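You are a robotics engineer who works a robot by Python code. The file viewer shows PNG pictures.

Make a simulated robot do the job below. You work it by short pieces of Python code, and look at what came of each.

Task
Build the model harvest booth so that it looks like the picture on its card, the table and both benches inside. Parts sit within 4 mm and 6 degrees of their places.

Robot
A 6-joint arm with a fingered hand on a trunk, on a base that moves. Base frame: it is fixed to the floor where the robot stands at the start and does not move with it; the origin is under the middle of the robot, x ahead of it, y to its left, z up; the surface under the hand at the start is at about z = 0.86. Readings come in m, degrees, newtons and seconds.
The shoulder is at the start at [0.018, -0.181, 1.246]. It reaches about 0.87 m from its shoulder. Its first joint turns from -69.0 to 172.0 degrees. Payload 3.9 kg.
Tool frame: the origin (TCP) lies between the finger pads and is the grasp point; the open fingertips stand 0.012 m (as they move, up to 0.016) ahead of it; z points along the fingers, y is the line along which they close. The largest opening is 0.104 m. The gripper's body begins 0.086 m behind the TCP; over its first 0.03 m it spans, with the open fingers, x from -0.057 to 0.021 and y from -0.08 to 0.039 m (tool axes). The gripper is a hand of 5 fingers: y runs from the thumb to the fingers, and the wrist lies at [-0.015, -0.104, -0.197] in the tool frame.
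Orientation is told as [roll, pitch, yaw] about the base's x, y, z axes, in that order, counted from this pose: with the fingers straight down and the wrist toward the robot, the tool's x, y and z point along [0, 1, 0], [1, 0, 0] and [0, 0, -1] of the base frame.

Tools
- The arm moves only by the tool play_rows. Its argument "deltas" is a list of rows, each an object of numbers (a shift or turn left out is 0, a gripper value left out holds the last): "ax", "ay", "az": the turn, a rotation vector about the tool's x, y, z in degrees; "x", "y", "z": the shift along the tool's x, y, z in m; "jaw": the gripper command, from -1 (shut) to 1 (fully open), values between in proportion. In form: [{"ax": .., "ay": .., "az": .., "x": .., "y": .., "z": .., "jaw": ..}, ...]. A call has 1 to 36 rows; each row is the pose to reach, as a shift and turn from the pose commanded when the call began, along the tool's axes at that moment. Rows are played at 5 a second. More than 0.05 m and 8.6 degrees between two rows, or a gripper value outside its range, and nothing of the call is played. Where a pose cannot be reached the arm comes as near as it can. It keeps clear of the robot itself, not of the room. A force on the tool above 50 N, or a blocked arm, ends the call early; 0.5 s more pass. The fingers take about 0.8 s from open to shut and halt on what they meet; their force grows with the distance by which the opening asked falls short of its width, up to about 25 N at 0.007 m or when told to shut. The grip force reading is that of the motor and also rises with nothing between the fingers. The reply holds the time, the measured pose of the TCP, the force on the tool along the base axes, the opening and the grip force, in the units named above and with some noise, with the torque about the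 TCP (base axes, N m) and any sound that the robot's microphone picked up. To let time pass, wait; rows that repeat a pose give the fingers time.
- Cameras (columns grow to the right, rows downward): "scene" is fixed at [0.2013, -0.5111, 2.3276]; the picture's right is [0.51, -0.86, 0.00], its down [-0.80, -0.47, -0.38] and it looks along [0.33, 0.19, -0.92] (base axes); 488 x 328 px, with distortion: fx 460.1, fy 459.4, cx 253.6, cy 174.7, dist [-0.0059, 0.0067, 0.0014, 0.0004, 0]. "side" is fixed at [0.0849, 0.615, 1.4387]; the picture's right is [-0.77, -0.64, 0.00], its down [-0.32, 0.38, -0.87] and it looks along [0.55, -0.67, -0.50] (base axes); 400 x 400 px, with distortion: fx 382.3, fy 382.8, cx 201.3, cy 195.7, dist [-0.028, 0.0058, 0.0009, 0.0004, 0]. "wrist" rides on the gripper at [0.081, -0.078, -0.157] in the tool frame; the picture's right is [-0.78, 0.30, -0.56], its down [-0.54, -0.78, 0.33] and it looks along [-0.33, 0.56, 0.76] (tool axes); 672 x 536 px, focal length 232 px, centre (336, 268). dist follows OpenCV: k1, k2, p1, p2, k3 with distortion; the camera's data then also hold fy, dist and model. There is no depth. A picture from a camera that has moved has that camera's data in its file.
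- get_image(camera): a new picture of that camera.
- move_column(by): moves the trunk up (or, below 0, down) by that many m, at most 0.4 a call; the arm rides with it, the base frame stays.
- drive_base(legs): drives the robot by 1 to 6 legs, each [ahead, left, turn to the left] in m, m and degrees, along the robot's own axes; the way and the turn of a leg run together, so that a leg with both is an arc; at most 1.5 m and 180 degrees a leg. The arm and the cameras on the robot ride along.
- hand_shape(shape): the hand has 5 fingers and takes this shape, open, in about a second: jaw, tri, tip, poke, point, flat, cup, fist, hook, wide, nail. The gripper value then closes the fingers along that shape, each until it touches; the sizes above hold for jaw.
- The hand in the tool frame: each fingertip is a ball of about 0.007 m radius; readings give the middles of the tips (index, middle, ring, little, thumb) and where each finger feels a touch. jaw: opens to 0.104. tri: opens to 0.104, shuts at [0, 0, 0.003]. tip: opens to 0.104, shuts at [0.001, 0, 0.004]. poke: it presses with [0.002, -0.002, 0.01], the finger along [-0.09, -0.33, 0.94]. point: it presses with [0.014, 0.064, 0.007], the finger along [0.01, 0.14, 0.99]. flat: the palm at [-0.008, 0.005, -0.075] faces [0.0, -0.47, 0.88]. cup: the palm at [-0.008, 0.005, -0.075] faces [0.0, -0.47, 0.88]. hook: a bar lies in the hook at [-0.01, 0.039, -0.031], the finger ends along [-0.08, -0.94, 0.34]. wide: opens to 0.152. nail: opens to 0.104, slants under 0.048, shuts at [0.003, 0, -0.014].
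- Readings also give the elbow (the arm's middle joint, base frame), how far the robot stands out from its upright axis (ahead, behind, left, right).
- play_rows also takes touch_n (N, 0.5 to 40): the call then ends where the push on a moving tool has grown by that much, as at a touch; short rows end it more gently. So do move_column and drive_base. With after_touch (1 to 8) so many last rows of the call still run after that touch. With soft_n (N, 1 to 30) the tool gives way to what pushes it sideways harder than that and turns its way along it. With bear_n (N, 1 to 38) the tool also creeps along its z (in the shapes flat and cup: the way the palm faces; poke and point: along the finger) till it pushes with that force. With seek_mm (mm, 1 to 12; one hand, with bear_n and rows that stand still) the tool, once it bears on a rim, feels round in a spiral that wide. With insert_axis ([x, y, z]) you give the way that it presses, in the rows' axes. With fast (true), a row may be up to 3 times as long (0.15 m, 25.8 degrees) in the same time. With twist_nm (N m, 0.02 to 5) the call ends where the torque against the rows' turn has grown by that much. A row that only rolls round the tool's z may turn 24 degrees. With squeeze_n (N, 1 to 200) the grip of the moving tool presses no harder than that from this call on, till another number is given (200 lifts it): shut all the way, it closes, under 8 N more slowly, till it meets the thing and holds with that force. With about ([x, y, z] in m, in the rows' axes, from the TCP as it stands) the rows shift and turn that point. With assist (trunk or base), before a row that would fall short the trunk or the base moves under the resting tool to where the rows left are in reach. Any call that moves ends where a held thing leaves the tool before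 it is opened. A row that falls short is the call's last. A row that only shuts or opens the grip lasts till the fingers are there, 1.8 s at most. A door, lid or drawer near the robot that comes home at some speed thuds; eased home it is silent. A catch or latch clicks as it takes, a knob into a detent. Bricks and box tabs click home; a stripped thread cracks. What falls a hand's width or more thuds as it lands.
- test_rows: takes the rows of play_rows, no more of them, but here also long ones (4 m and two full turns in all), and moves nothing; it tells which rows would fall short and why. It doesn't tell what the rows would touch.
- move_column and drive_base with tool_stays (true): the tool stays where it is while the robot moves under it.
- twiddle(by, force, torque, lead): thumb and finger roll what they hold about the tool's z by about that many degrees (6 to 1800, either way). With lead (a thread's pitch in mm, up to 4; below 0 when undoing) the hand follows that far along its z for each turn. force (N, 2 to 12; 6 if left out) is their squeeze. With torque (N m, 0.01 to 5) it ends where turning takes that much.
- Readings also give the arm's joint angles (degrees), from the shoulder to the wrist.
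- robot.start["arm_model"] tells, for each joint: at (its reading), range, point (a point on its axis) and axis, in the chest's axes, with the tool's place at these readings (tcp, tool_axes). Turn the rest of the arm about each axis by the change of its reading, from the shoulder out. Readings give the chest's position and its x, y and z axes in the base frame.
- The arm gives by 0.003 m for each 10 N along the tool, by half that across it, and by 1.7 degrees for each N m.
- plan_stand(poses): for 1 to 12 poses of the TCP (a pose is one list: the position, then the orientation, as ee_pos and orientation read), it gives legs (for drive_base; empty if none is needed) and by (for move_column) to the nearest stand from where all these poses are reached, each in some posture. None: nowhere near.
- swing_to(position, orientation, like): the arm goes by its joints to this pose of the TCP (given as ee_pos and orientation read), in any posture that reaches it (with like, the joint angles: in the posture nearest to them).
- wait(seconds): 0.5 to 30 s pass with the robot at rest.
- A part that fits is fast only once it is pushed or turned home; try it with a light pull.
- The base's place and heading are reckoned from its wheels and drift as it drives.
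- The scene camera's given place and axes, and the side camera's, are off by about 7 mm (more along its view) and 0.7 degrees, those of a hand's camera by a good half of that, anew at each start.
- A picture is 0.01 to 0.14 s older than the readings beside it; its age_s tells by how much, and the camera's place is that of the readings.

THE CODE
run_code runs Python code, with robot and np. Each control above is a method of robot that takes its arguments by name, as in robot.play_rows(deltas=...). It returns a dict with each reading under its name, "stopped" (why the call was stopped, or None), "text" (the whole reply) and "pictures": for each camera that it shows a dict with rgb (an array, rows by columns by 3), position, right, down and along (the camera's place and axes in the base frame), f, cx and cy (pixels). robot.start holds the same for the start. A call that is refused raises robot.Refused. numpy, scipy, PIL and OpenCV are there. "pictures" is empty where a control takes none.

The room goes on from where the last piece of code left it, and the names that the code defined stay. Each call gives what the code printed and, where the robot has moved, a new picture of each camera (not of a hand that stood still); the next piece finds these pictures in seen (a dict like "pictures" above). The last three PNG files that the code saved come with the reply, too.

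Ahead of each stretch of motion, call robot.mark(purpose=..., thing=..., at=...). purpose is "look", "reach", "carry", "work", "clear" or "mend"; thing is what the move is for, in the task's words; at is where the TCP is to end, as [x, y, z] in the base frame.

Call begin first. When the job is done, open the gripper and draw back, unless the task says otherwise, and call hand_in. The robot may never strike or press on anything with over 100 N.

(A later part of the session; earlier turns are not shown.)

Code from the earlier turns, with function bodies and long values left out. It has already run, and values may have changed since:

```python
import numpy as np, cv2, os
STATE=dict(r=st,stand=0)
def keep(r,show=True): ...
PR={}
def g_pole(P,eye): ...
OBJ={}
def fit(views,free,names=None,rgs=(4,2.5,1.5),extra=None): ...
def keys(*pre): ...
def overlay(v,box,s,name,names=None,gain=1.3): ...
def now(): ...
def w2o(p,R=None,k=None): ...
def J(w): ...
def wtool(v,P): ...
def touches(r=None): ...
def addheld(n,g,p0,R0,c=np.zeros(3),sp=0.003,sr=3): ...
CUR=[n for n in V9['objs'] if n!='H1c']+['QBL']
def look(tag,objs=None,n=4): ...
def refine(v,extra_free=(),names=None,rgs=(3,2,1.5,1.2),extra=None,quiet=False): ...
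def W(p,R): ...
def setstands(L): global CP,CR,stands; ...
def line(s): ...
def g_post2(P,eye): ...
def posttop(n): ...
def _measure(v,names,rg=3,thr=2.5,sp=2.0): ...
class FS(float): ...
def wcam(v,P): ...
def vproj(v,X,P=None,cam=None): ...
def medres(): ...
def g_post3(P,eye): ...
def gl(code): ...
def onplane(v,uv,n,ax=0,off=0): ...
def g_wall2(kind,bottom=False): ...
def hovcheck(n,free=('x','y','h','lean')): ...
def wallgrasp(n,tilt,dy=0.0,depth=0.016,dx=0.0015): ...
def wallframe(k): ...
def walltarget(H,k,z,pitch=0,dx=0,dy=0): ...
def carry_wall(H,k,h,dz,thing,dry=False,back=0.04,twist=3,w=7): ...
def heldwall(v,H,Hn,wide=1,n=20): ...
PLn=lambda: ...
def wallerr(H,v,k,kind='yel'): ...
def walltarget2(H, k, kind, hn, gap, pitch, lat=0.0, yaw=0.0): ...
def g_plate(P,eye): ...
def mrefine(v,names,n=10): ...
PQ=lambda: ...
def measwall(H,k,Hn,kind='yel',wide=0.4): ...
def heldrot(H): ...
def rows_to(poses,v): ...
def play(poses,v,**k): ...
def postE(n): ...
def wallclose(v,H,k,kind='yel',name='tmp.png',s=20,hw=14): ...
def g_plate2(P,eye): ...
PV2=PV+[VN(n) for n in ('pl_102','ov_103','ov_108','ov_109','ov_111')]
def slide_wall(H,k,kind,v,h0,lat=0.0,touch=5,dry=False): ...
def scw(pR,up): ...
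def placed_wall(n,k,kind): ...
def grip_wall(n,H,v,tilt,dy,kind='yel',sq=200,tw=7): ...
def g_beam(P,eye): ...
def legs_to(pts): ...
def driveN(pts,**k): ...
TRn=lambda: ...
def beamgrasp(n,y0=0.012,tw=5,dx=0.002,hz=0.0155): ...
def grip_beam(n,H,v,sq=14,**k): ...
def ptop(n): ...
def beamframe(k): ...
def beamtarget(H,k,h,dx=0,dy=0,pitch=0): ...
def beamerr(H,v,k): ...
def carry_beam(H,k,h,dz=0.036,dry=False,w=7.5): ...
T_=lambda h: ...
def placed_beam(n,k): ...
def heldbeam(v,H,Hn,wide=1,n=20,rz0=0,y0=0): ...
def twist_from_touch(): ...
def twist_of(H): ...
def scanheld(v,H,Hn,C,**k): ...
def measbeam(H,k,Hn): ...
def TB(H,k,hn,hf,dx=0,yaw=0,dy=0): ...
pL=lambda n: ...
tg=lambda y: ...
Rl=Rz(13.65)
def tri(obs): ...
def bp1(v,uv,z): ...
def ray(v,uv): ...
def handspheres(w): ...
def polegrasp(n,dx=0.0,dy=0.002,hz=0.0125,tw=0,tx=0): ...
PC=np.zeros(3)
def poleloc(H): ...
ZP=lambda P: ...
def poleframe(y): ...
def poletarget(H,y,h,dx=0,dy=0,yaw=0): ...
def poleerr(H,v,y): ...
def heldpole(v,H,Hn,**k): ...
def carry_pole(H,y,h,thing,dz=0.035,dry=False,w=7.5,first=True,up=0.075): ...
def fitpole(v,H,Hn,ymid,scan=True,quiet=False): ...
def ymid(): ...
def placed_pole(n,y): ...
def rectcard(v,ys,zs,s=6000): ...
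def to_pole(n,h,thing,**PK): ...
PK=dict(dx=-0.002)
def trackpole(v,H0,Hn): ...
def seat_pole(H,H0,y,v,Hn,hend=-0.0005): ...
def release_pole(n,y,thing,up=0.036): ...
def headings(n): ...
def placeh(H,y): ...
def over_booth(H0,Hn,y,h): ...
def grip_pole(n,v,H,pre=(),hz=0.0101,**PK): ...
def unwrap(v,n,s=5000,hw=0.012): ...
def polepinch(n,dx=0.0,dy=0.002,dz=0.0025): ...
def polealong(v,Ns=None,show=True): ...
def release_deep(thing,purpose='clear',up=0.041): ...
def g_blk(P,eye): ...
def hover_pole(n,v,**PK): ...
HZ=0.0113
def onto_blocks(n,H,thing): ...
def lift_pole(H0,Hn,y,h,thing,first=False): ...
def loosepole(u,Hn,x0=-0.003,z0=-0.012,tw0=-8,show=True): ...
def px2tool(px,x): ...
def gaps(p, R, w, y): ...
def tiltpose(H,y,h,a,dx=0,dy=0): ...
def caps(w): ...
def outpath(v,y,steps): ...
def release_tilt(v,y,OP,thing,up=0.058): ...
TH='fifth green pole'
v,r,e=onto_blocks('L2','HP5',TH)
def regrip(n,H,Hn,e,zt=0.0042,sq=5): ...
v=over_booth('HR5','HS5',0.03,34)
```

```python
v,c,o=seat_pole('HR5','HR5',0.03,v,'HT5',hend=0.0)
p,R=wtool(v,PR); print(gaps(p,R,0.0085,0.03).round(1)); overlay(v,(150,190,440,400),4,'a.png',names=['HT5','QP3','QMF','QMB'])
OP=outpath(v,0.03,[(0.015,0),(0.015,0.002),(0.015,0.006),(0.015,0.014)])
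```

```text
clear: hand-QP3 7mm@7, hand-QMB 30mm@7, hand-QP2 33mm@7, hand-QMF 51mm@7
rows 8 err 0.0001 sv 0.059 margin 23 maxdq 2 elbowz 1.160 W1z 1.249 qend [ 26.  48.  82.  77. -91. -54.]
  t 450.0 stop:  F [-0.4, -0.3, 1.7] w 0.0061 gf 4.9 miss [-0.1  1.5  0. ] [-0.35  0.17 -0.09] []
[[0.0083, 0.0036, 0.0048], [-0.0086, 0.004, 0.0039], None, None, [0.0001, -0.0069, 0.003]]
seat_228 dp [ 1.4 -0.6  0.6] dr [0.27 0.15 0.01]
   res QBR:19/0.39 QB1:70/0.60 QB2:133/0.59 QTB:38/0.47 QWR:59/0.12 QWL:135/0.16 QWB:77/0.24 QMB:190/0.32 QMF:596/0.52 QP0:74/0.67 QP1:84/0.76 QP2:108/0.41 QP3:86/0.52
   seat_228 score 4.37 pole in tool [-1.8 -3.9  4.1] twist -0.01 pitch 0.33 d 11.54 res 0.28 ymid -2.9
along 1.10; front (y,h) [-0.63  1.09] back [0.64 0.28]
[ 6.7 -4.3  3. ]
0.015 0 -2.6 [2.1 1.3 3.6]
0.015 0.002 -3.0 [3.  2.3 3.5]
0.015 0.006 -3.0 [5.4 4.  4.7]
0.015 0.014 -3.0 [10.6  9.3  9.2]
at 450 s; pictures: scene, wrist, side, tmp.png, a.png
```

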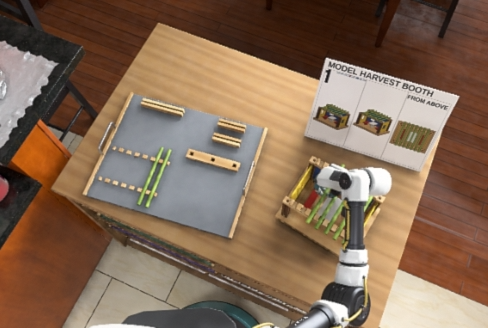

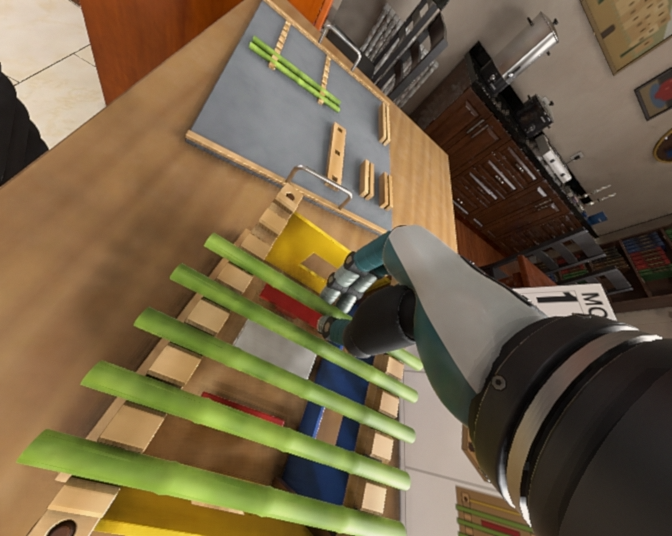

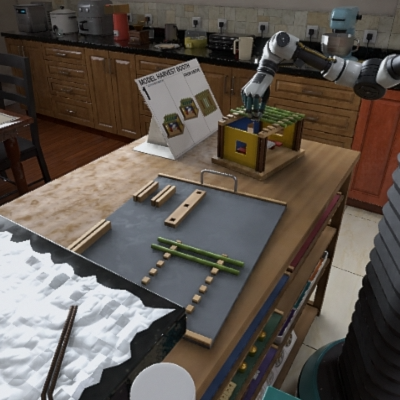

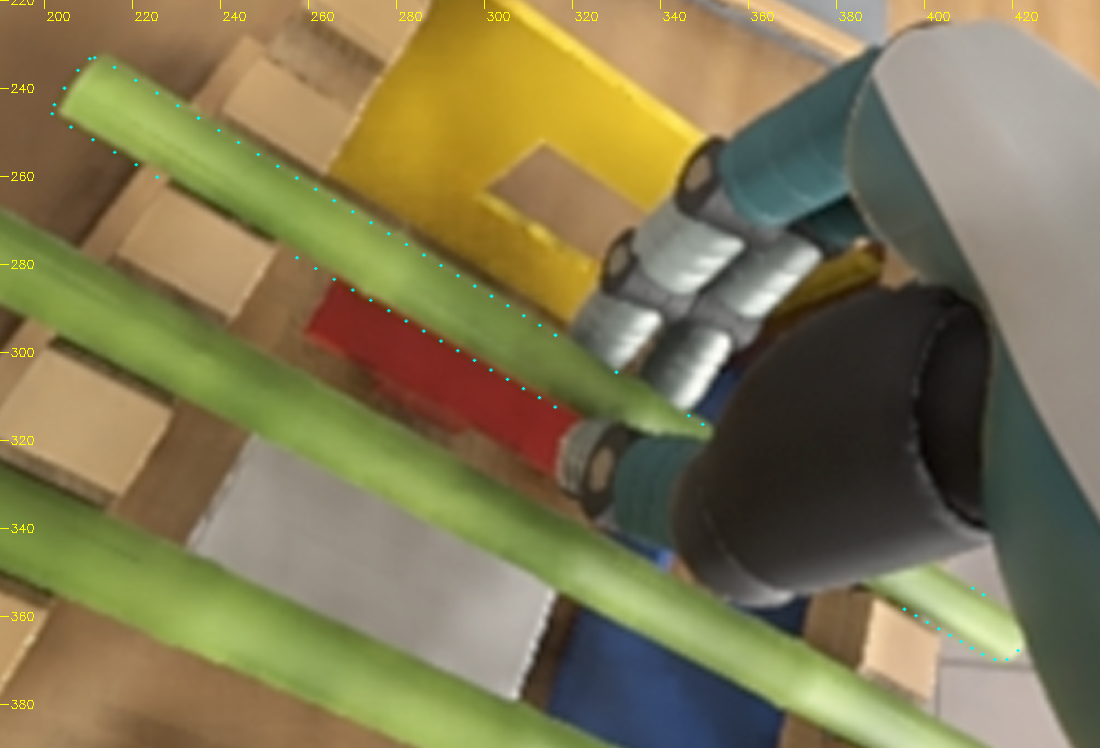

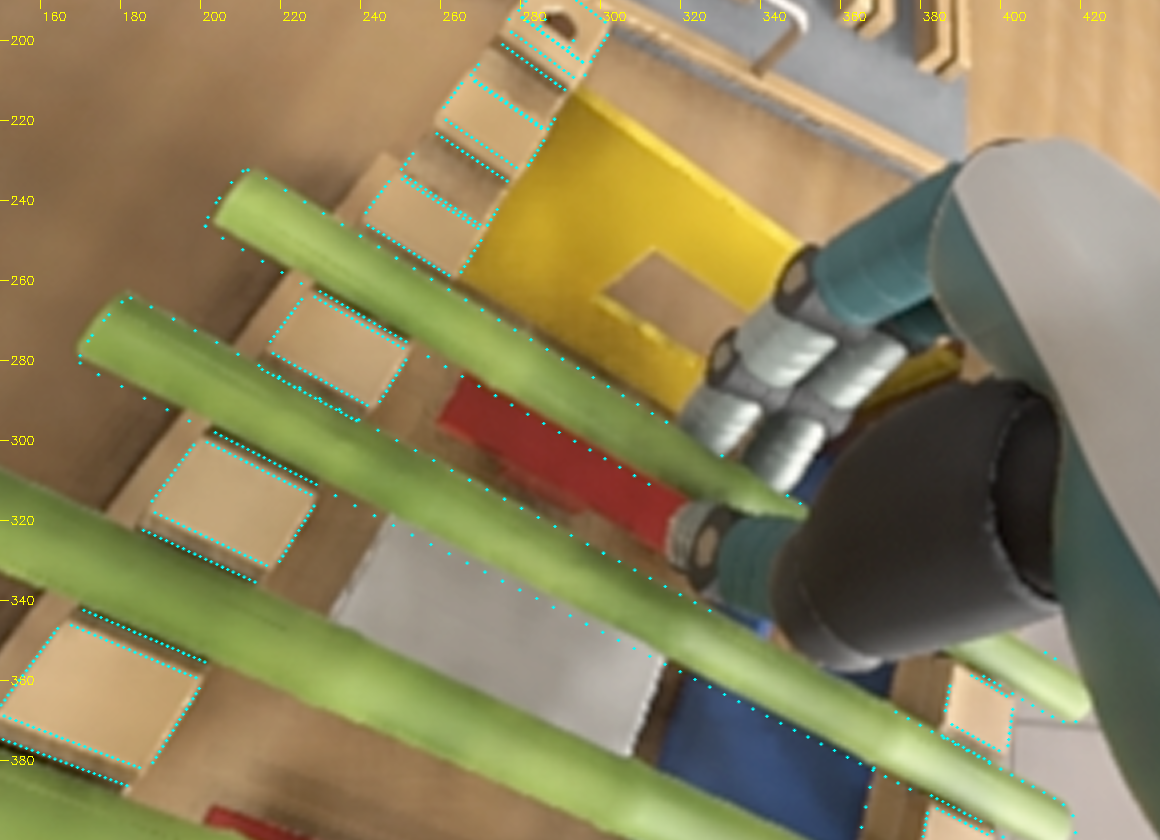

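```python
def release_mid(thing,y=-0.001,up=0.041):
    p0,R0=now(); robot.mark(purpose='clear',thing=thing,at=(p0+[0,0,up]).tolist())
    rows=[dict(jaw=J(0.016),y=y*0.6),dict(y=y,z=-0.0015),dict(y=y,z=-0.006),dict(y=y,z=-0.016),dict(y=y,z=-0.031),dict(y=y,z=-up)]
    r=keep(robot.play_rows(deltas=rows),False); STATE['pred']=None; print(r['clock'],r['stopped'],r['gripper_width'],r['ft_force'],touches(),(np.array(r['fingertips'])[[0,1,4]]*1e3).round(1).tolist())
    v=look('rel'); mrefine(v,[m for m in PQ() if m[:2]!='QP'],n=5); polealong(v); PV2.append(v)
    overlay(v,(60,150,460,500),2.8,'a.png',names=[m for m in CUR if m[:2] in('QP','QM')],gain=1.3); return v
placed_pole('QP4',0.03); v=release_mid(TH); headings('L1')
```

```text
452.3 None 0.0178 [1.1, -0.3, -0.1] [None, None, None, None, None] [[9.4, 15.1, 4.3], [-8.5, 13.9, 3.7], [0.2, -17.3, 3.5]]
rel_229 dp [ 1.9 -2.1  1.6] dr [0.04 0.07 0.11]
   res QBL:7/0.47 QBR:18/0.63 QFL:2/0.31 QB1:57/0.66 QB2:115/0.44 QTB:28/0.56 QWR:37/0.97 QWL:146/0.18 QWB:89/0.36 QMB:199/0.28 QMF:559/0.54
   res QBL:7/0.58 QBR:18/0.52 QFL:2/0.31 QB1:57/0.58 QB2:115/0.56 QTB:28/0.75 QWB:89/0.44 QMF:583/0.47 QMB:202/0.27 QWR:34/1.26 QWL:147/0.18 QP0:136/0.60 QP1:124/0.50 QP2:122/0.49 QP3:122/0.74 QP4:73/0.27
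   QP0 along 1.6±0.3 side -0.2 up -0.0 yaw 0.2
   QP1 along -0.2±0.5 side -0.2 up 0.0 yaw -0.1
   QP2 along 0.2±0.6 side -0.5 up 0.1 yaw 0.2
   QP3 along -0.3±0.7 side -0.2 up -0.1 yaw 0.2
   QP4 along 0.6±0.7 side -0.3 up -0.0 yaw -0.1
L1 [(48, None), (52, (0.038, 17)), (56, (0.055, 20)), (60, (0.067, 24)), (64, (0.076, 29)), (68, (0.083, 33)), (72, (0.087, 38)), (76, (0.089, 43)), (80, (0.088, 49)), (84, (0.085, 52)), (88, (0.079, 57)), (92, (0.071, 54))]
at 452 s; pictures: scene, wrist, side, b.png, a.png
```

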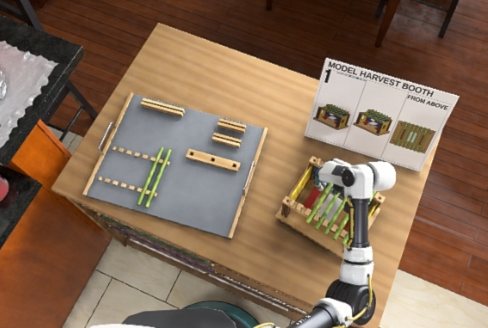

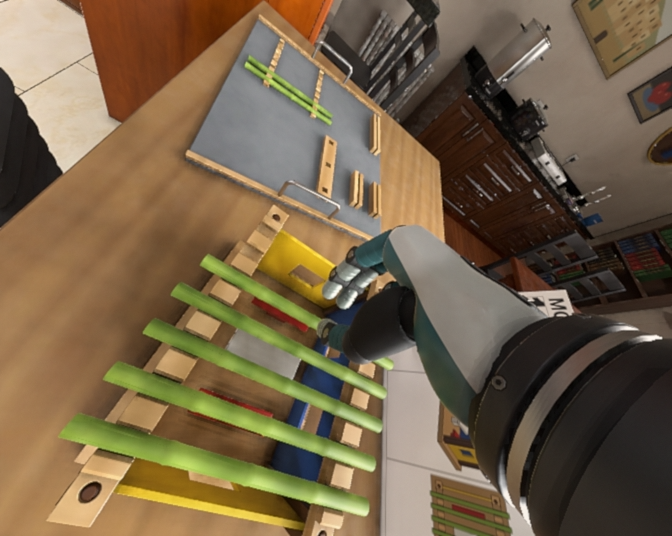

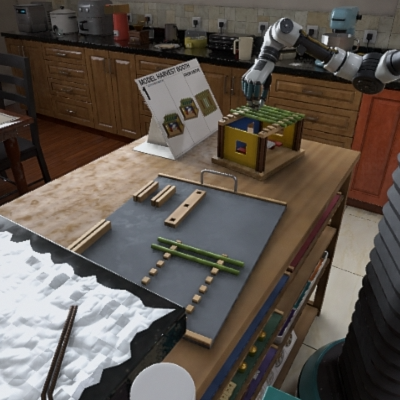

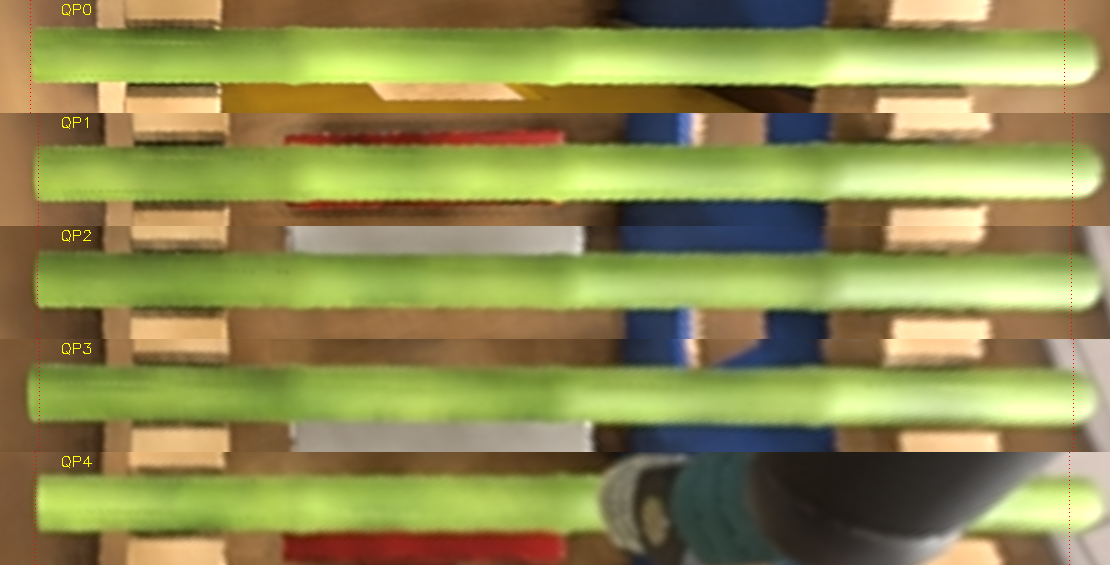

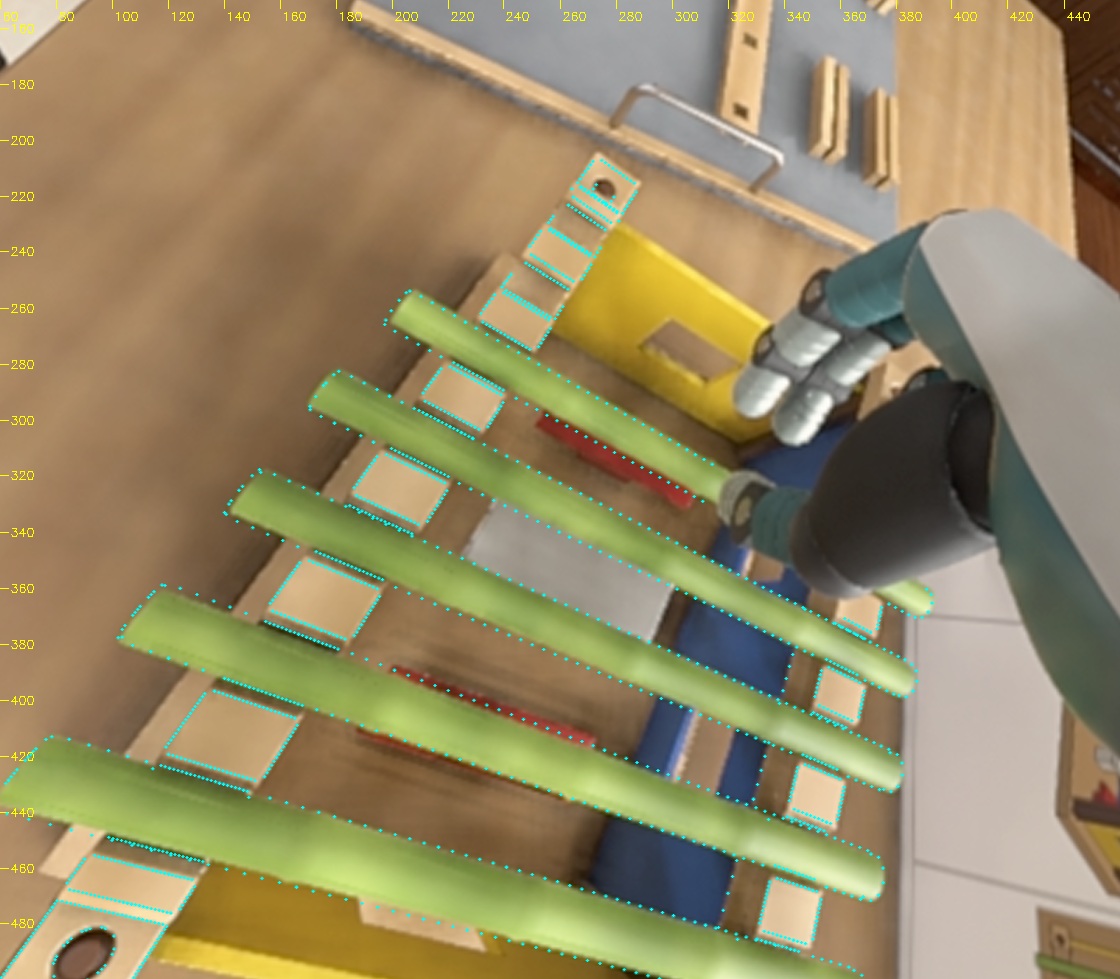

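```python
TH='sixth green pole'
v=to_pole('L1',64,TH,**PK)
v=hover_pole('L1',v,**PK)
```

```text
base gap 0.032   clear: hand-QP4 29mm@1, hand-QP3 32mm@0, hand-QP2 50mm@0, hand-QWL 52mm@4
stopped: None | clock=454.4 ee_pos=[0.683, -0.1153, 1.0608] orient=[0.5, 0.5, 118.1] ft_for=[0.2, -0.3, -0.2] torque=[0.0, -0.01, 0.01] grippe=0.0172 grasp_=0.0 joint=[28.2, 50.3, 0.0, 86.7, 78.9, -93.8, -48.6] robot=[0.0843, -0.3523, 64.4]
st36.x -3.21±1.16; st36.y 5.08±1.03; st36.h 0.29±0.11; v_st_230.z 0.89±0.25
   res plate:38/0.41 tray:272/0.17
   clear: hand-L0 20mm@12, hand-L1 20mm@12, hand-tray 27mm@12, hand-tabletop 32mm@12
rows 13 err 0.0000 sv 0.061 margin 21 maxdq 7 elbowz 1.095 W1z 1.129 qend [ 35.   6.  66.  29. -74. -42.]
  t 457.4 stop:  F [-0.1, -0.1, -0.2] w 0.0192 gf 0.1 miss [0.1 0.7 0.2] [-0.17 -0.13 -0.2 ] []
[[9.5, 16.0, 4.2], [-9.4, 16.0, 3.4], [-0.4, -17.1, 3.3]]
hov_231 dp [0.6 1.  0. ] dr [-0.04 -0.02  0.08]
   res tray:90/0.26
grasp point in tool [ 1.1 -1.4 26.2]
at 457 s; pictures: scene, wrist, side, b.png, a.png
```

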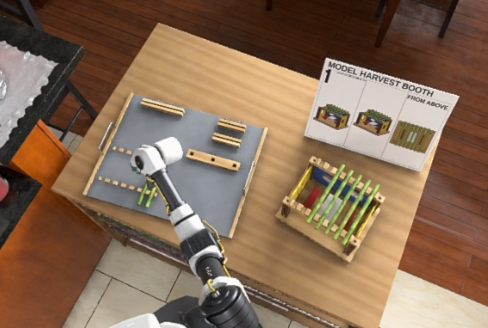

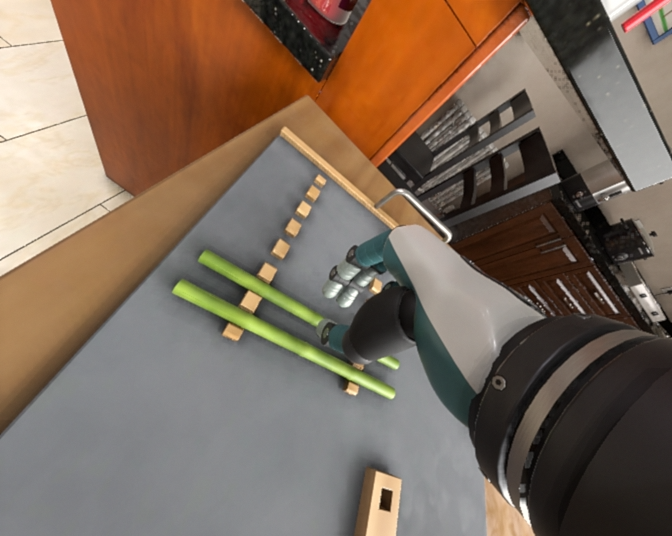

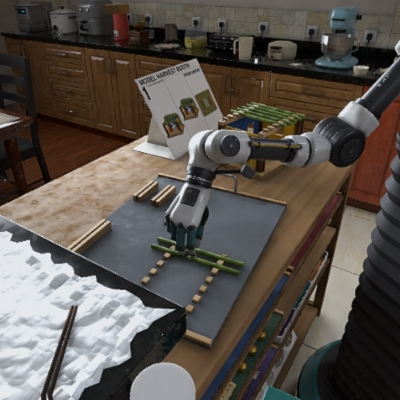

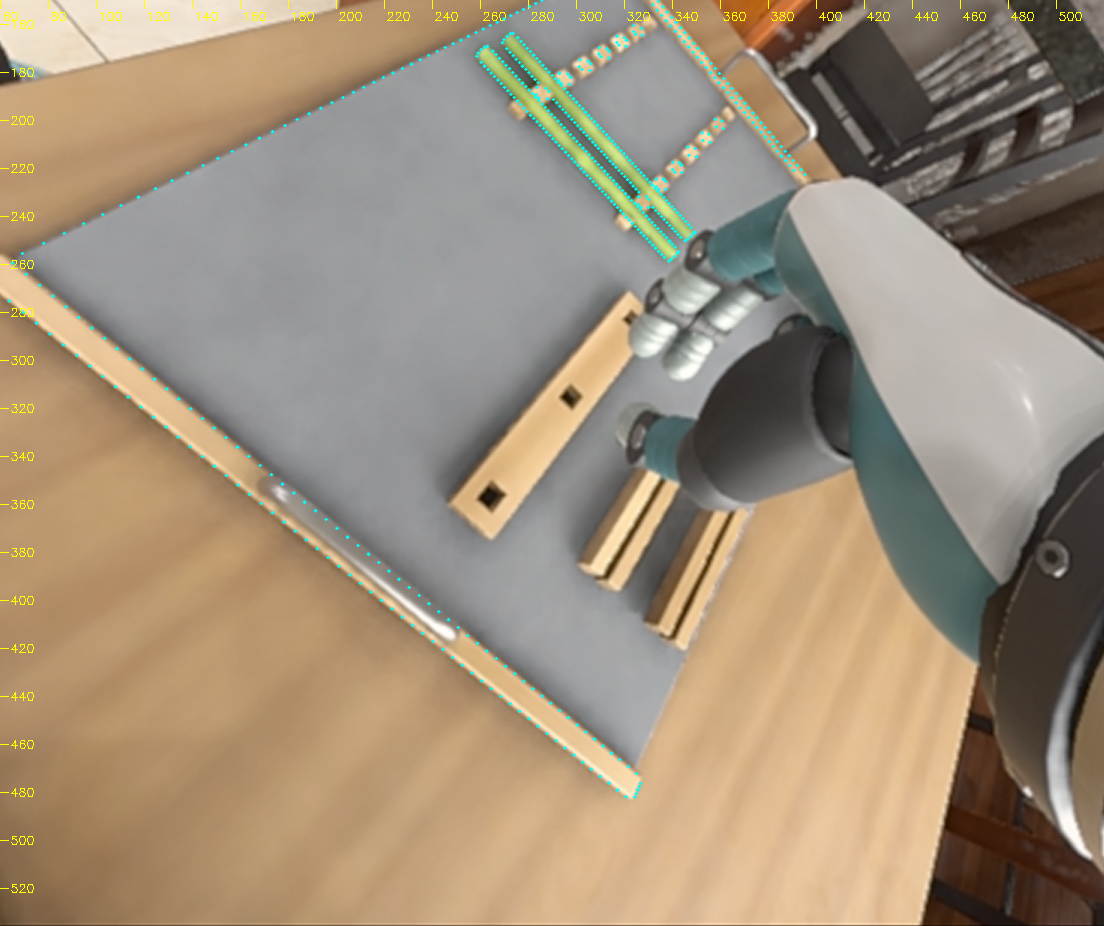

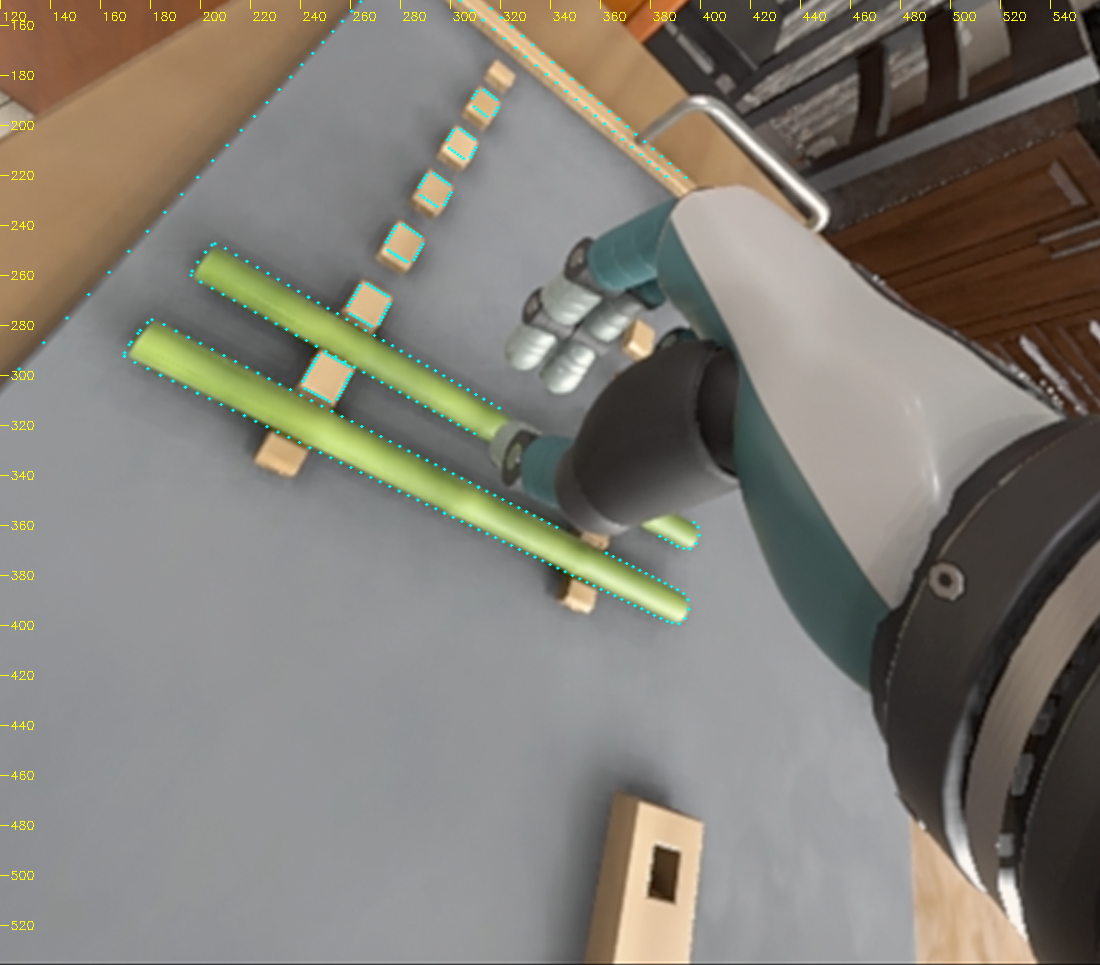

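```python
v=grip_pole('L1',v,'HP6',hz=HZ-0.0002,sq=7,**dict(PK,dy=0.0025))
```

```text
rows 6 err 0.0001 sv 0.080 margin 29 maxdq 1 elbowz 1.094 W1z 1.105 qend [ 35.   6.  62.  30. -70. -45.]
  t 458.9 stop:  F [1.2, -0.1, 0.4] w 0.0196 gf 0.1 miss [-1.1 -0.5 -1.5] [ 0.14  0.32 -0.26] []
[None, None, None, None, [0.0033, -0.0202, 0.0121]]
low_232 dp [1.4 0.5 0.9] dr [-0.01 -0.05  0.13]
   res tray:93/0.28
grasp point in tool [ 0.2 -1.2  1.3]
460.0 None w 0.0098 gf 7.3 [-0.2, -0.5, 2.6] [[0.0088, 0.0065, 0.0046], [-0.0083, 0.0065, 0.0047], None, None, [0.0019, -0.0103, 0.008]]
[[9.6, 10.4, 3.7], [-7.9, 10.6, 4.1], [-0.7, -11.4, 3.2]]
grip_233 dp [ 1.2 -0.5  0.9] dr [ 0.02 -0.    0.08]
   res tray:94/0.22
pole in tool [-1.6 -1.6  6.6] -0.1 0.1
at 460 s; pictures: scene, wrist, side, a.png, b.png
```

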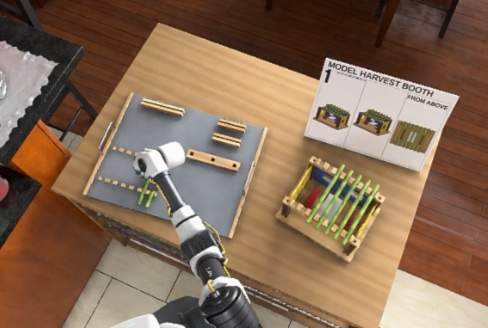

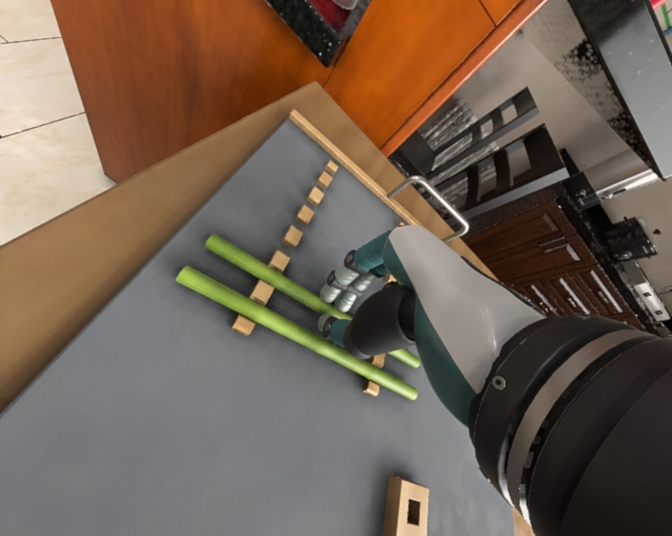

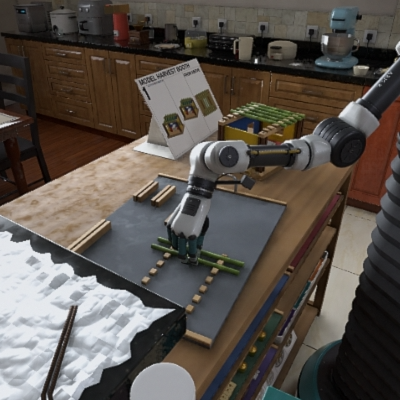

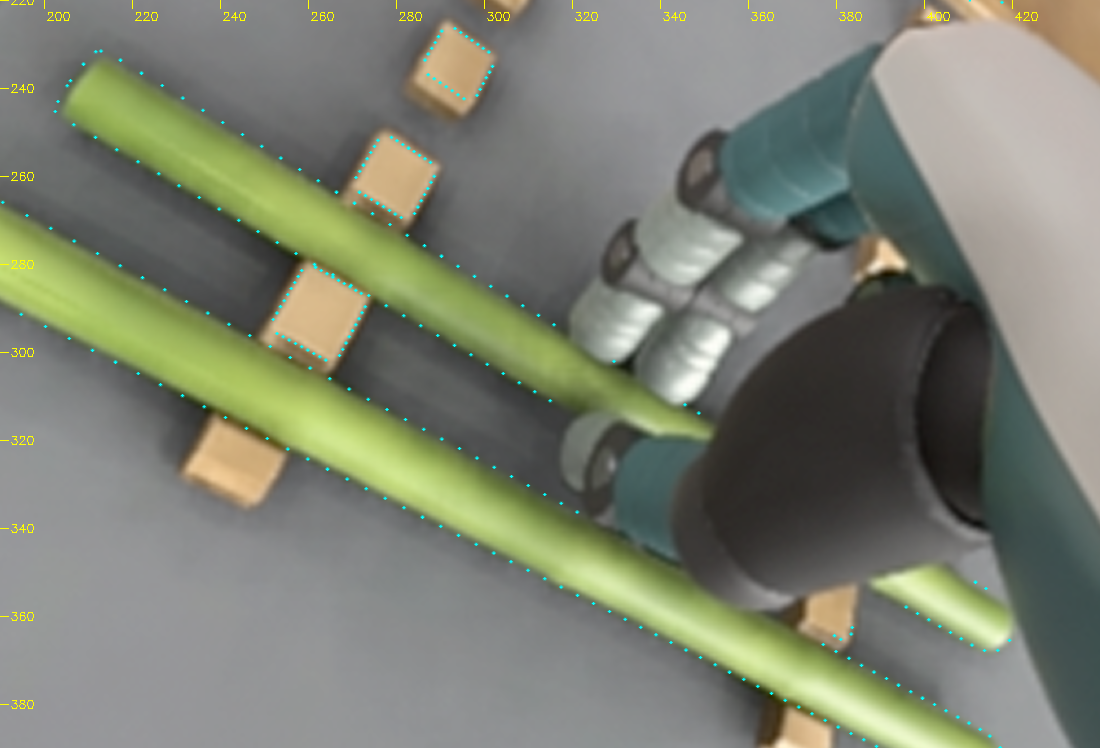

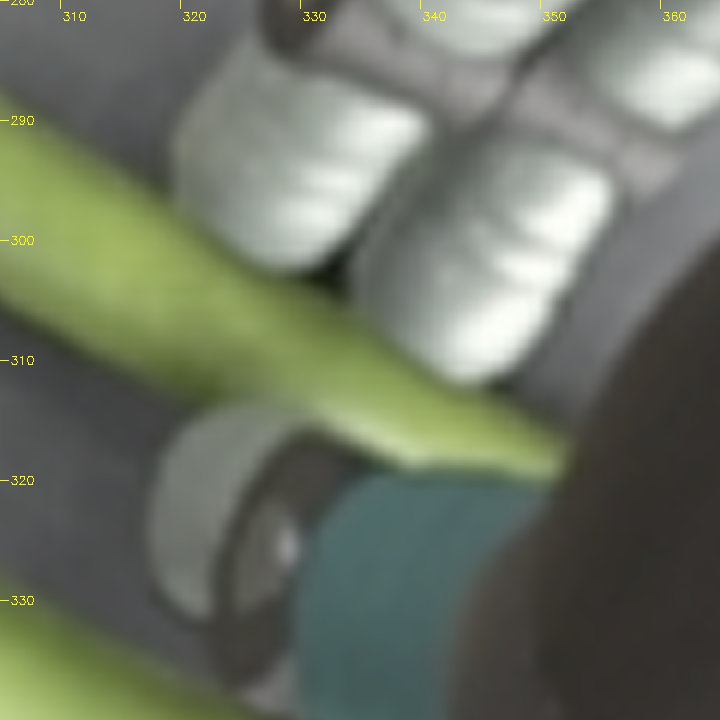

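```python
def onto_blocks(n,H,thing):
    a=poleloc(H)[0]; hz=a[2]+0.0059; d=hz-HZ; print('d',d)
    p0,R0=now(); robot.mark(purpose='carry',thing=thing,at=(p0+R0@[0,0.0155,-0.008]).tolist())
    rows=[dict(z=-(d*0.5)),dict(z=-(d*0.85)),dict(z=-(d+0.0012)),dict(z=-(d+0.006)),dict(z=-(d+0.0105),y=0.001),dict(z=-(d+0.011),y=0.008),dict(z=-(d+0.01),y=0.0152),dict(z=-(d+0.0082),y=0.016)]
    r=keep(robot.play_rows(deltas=rows),False); STATE['pred']=None; print(r['clock'],r['stopped'],'w',r['gripper_width'],r['ft_force'],touches())
    v=look('blk',CUR+[H]); refine(v,names=TRn()); trackpole(v,H,H+'b'); p,R=OBJ[H+'b']['pose'](PR,v); c=OBJ[n]['pose'](PR)[0]
    e=(p-c)@Rl; d_=R[:,0]@Rl; print('pole from its slot',(e*1e3).round(1),'yaw %.1f'%np.degrees(np.arctan(d_[1]/d_[0]))); return v,r,e
v,r,e=onto_blocks('L1','HP6',TH); print((np.array(r['fingertips'])[[0,1,4]]*1e3).round(1).tolist(),r['ee_pos'])
overlay(v,(190,220,440,390),4.4,'a.png',gain=1.3)
```

```text
d 0.0011911896306881688
461.8 stopped in row 7: the held thing left the tool; the commanded pose is now the measured one w 0.0058 [-0.4, -0.7, 0.4] [None, None, None, None, None]
blk_234 dp [0.8 1.3 0.3] dr [-0.03 -0.02  0.14]
   res tray:91/0.29
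   blk_234 score 3.30 pole in tool [-1.9 -2.7  6.6] twist -4.39 pitch 0.16 d 13.06 res 0.80 ymid -0.4
pole from its slot [0.6 1.6 9.7] yaw 4.1
[[7.5, 5.9, 2.5], [-9.8, 5.0, 2.6], [0.6, -3.8, 0.7]] [0.5316, 0.1, 0.8894]
at 462 s; pictures: scene, wrist, side, tmp.png, a.png
```

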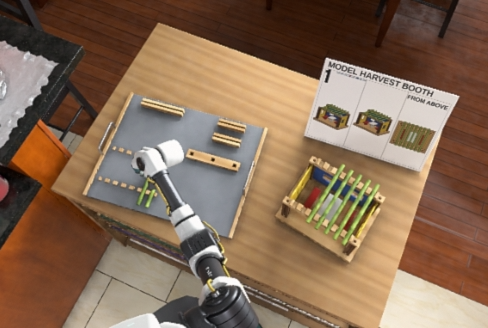

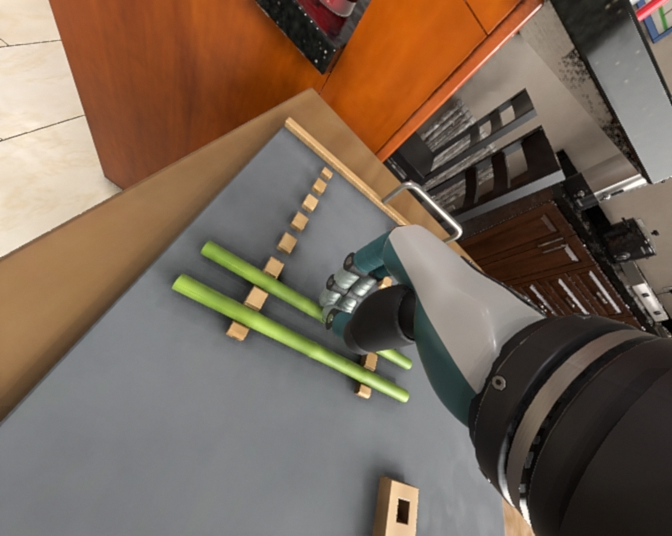

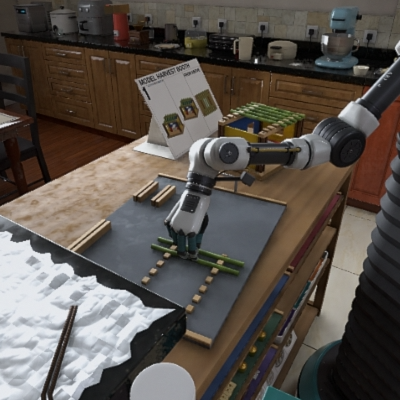

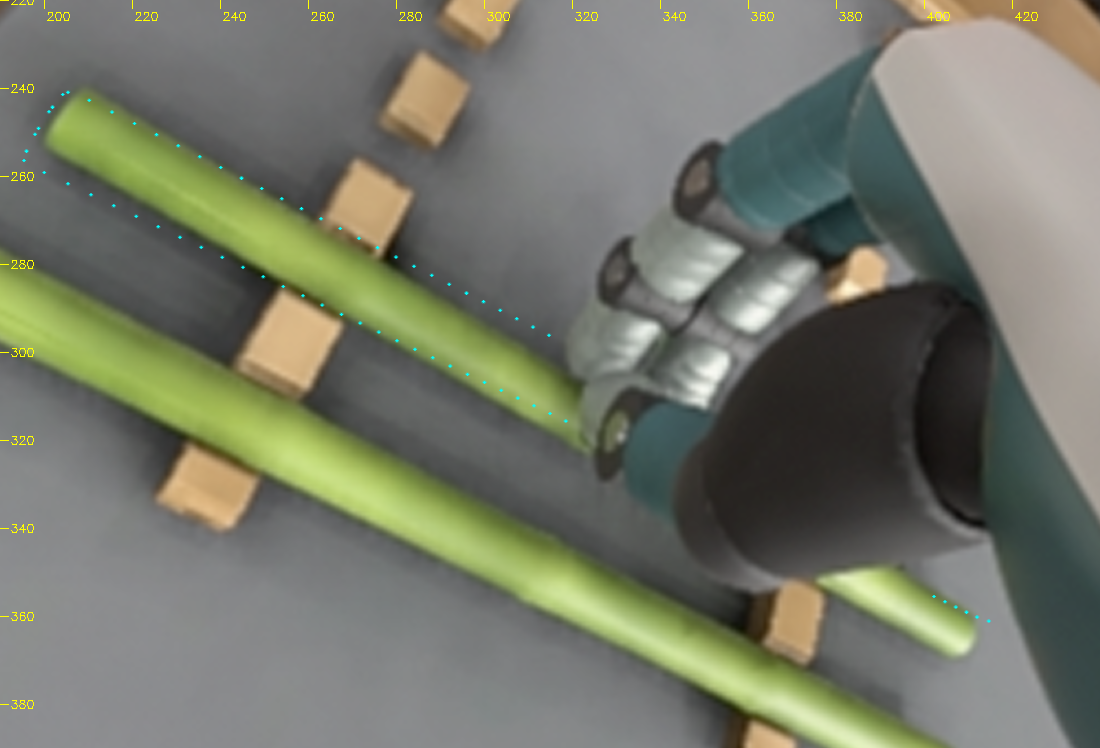

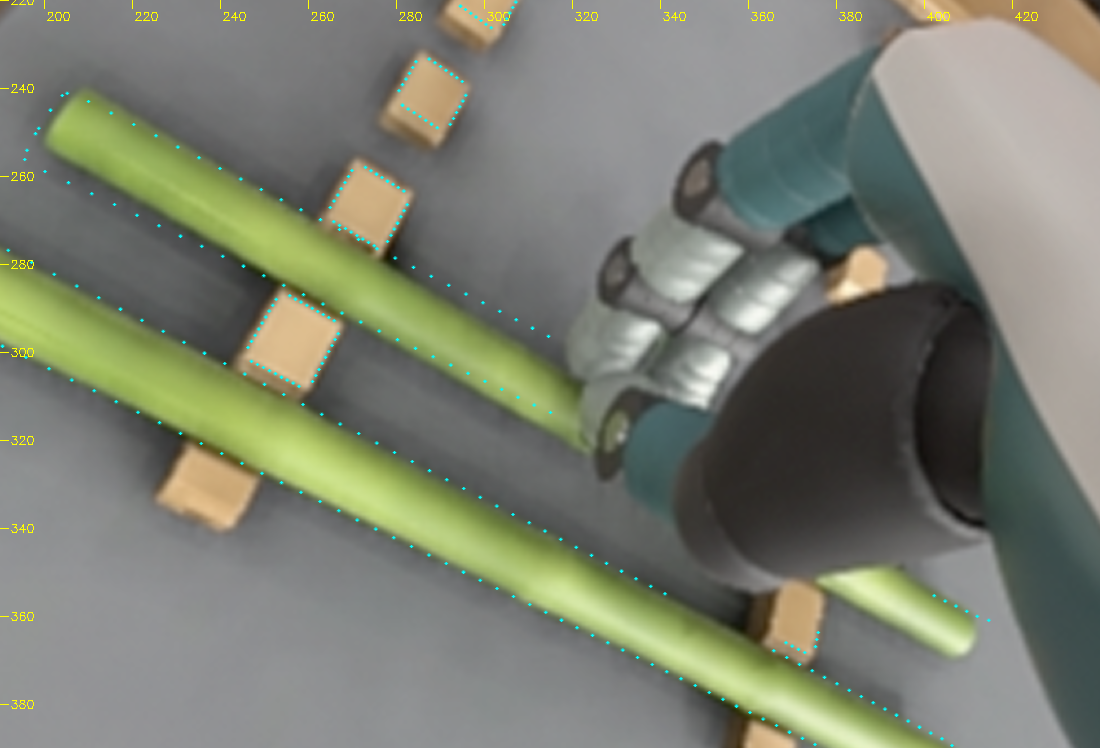

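```python
CUR.append('L1'); v['objs']=list(CUR); old={k:PR[k] for k in keys('L1')}
refine(v,names=[n for n in TRn() if n!='L1']); d0=PR['pole.d']; PR['pole.d']=0.0118
sd=fit([v],keys('L1'),names=['L1'],rgs=(4,3,2,1.5)); PR['pole.d']=d0; print({k:round(PR[k]-old[k],4) for k in old})
p,R=w2o(*wtool(v,PR)); e=R.T@(polegrasp('L1',hz=0.013,**PK)[0]-p); print('grasp point in tool',(e*1e3).round(1)); assert abs(e[1])<0.005 and abs(e[0])<0.003
robot.mark(purpose='mend',thing=TH,at=polegrasp('L1',hz=HZ,**PK)[0].tolist())
v=grip_pole('L1',v,'HP6',pre=[dict(jaw=J(0.016),y=float(e[1]/3))],hz=0.0102,sq=7,**dict(PK,dy=0.0025))
```

```text
blk_234 dp [0.8 1.3 0.3] dr [-0.03 -0.02  0.14]
   res tray:90/0.28
{'L1.x': np.float64(0.0), 'L1.y': np.float64(0.0004), 'L1.h': np.float64(-0.0331)}
grasp point in tool [ 0.6 -2.   9.2]
rows 3 err 0.0000 sv 0.078 margin 29 maxdq 2 elbowz 1.098 W1z 1.105 qend [ 36.   6.  61.  30. -70. -45.]
  t 463.4 stop:  F [-0.1, -0.8, -0.7] w 0.0164 gf 0.1 miss [-2.2  0.9 -0.6] [ 0.25  0.08 -0.12] []
[None, None, None, None, None]
low_235 dp [ 1.6 -0.1  0.4] dr [-0.05  0.01  0.04]
   res tray:93/0.30
grasp point in tool [-0.4 -2.2  2.7]
464.5 None w 0.0075 gf 7.0 [-0.5, -0.7, 3.4] [[0.0083, 0.0058, 0.0061], [-0.0088, 0.0044, 0.0046], None, None, [0.0011, -0.0079, 0.0062]]
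[[9.4, 10.0, 4.4], [-8.2, 10.5, 4.1], [-0.8, -11.9, 2.8]]
grip_236 dp [2.  0.1 0.7] dr [-0.04 -0.01  0.08]
   res tray:95/0.25
pole in tool [-1.5 -2.5  6.4] -0.1 -0.1
at 464 s; pictures: scene, wrist, side, a.png, b.png
```

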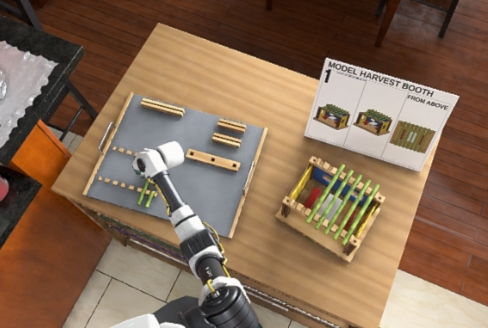

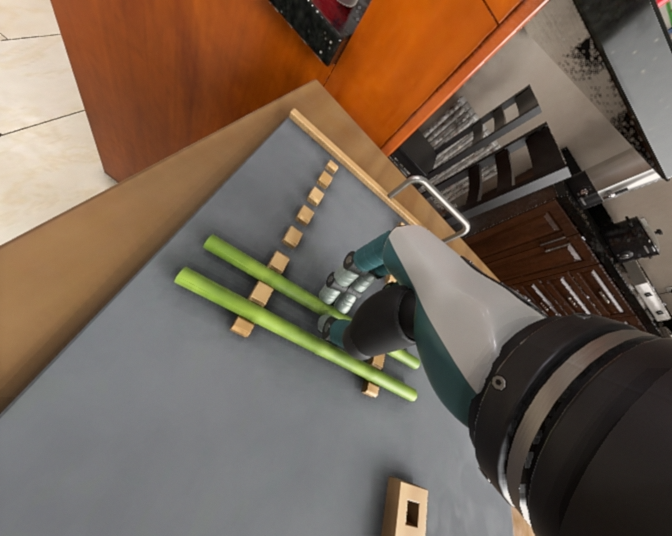

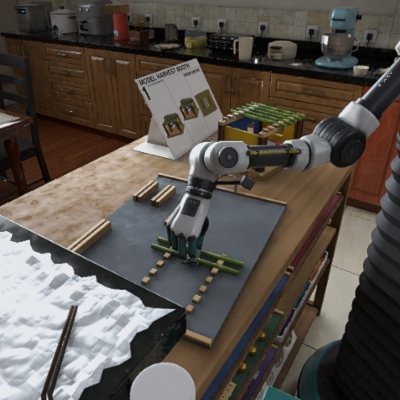

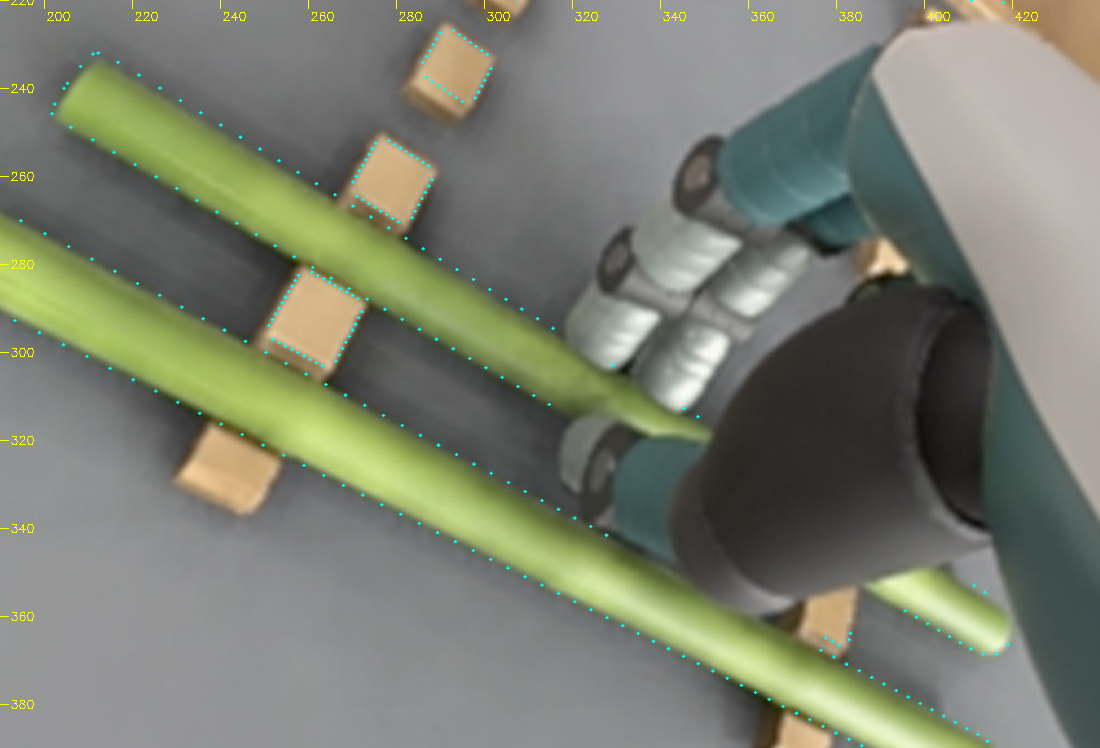

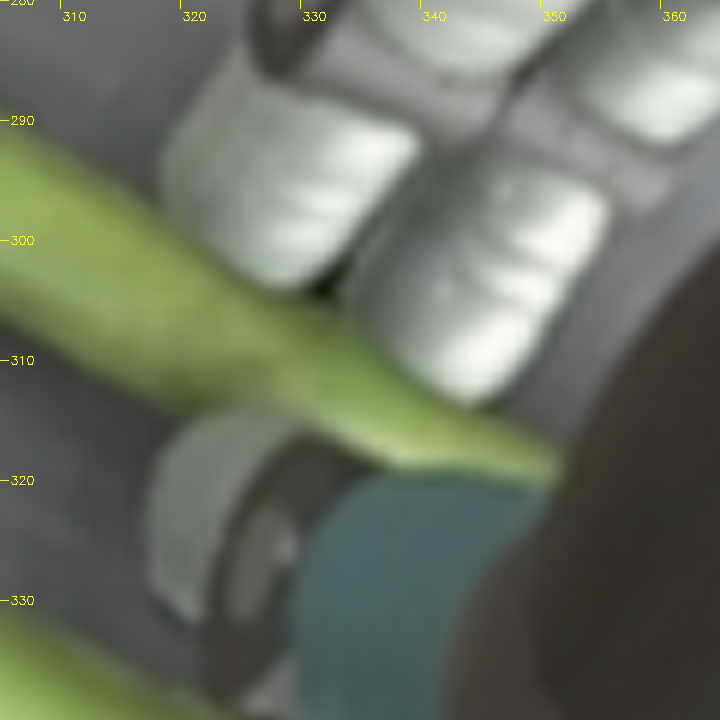

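```python
def onto_blocks(n,H,thing,hzc=0.0102):
    a=poleloc(H)[0]; hz=a[2]+0.0059; d=min(hz-hzc,0.0016); print('d',d)
    p0,R0=now(); robot.mark(purpose='carry',thing=thing,at=(p0+R0@[0,0.0155,-0.008]).tolist())
    rows=[dict(z=-(d+0.0008)),dict(z=-(d+0.007)),dict(z=-(d+0.011),y=0.0012),dict(z=-(d+0.011),y=0.009),dict(z=-(d+0.0098),y=0.0155),dict(z=-(d+0.0082),y=0.016)]
    r=keep(robot.play_rows(deltas=rows),False); STATE['pred']=None; print(r['clock'],r['stopped'],'w',r['gripper_width'],r['ft_force'],touches())
    v=look('blk',CUR+[H]); refine(v,names=TRn()); trackpole(v,H,H+'b'); p,R=OBJ[H+'b']['pose'](PR,v); c=OBJ[n]['pose'](PR)[0]
    e=(p-c)@Rl; d_=R[:,0]@Rl; print('pole from its slot',(e*1e3).round(1),'yaw %.1f'%np.degrees(np.arctan(d_[1]/d_[0]))); return v,r,e
v,r,e=onto_blocks('L1','HP6',TH); print((np.array(r['fingertips'])[[0,1,4]]*1e3).round(1).tolist(),r['ee_pos'])
overlay(v,(190,220,440,390),4.4,'a.png',gain=1.3)
```

```text
d 0.0016
466.2 None w 0.0067 [-0.1, -0.8, 0.6] [[0.0088, 0.0043, 0.0047], [-0.0082, 0.004, 0.005], None, None, [0.0003, -0.007, 0.0051]]
blk_237 dp [0.6 1.4 1.1] dr [-0.02 -0.05  0.17]
   res tray:88/0.27
   blk_237 score 5.33 pole in tool [-2.  -3.6  6.5] twist 0.14 pitch -0.07 d 11.95 res 0.22 ymid -2.6
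pole from its slot [ 0.2 12.5  8.2] yaw -0.4
[[9.0, 8.3, 4.3], [-8.8, 10.2, 3.6], [-0.8, -11.9, 2.8]] [0.5276, 0.1117, 0.8879]
at 466 s; pictures: scene, wrist, side, tmp.png, a.png
```

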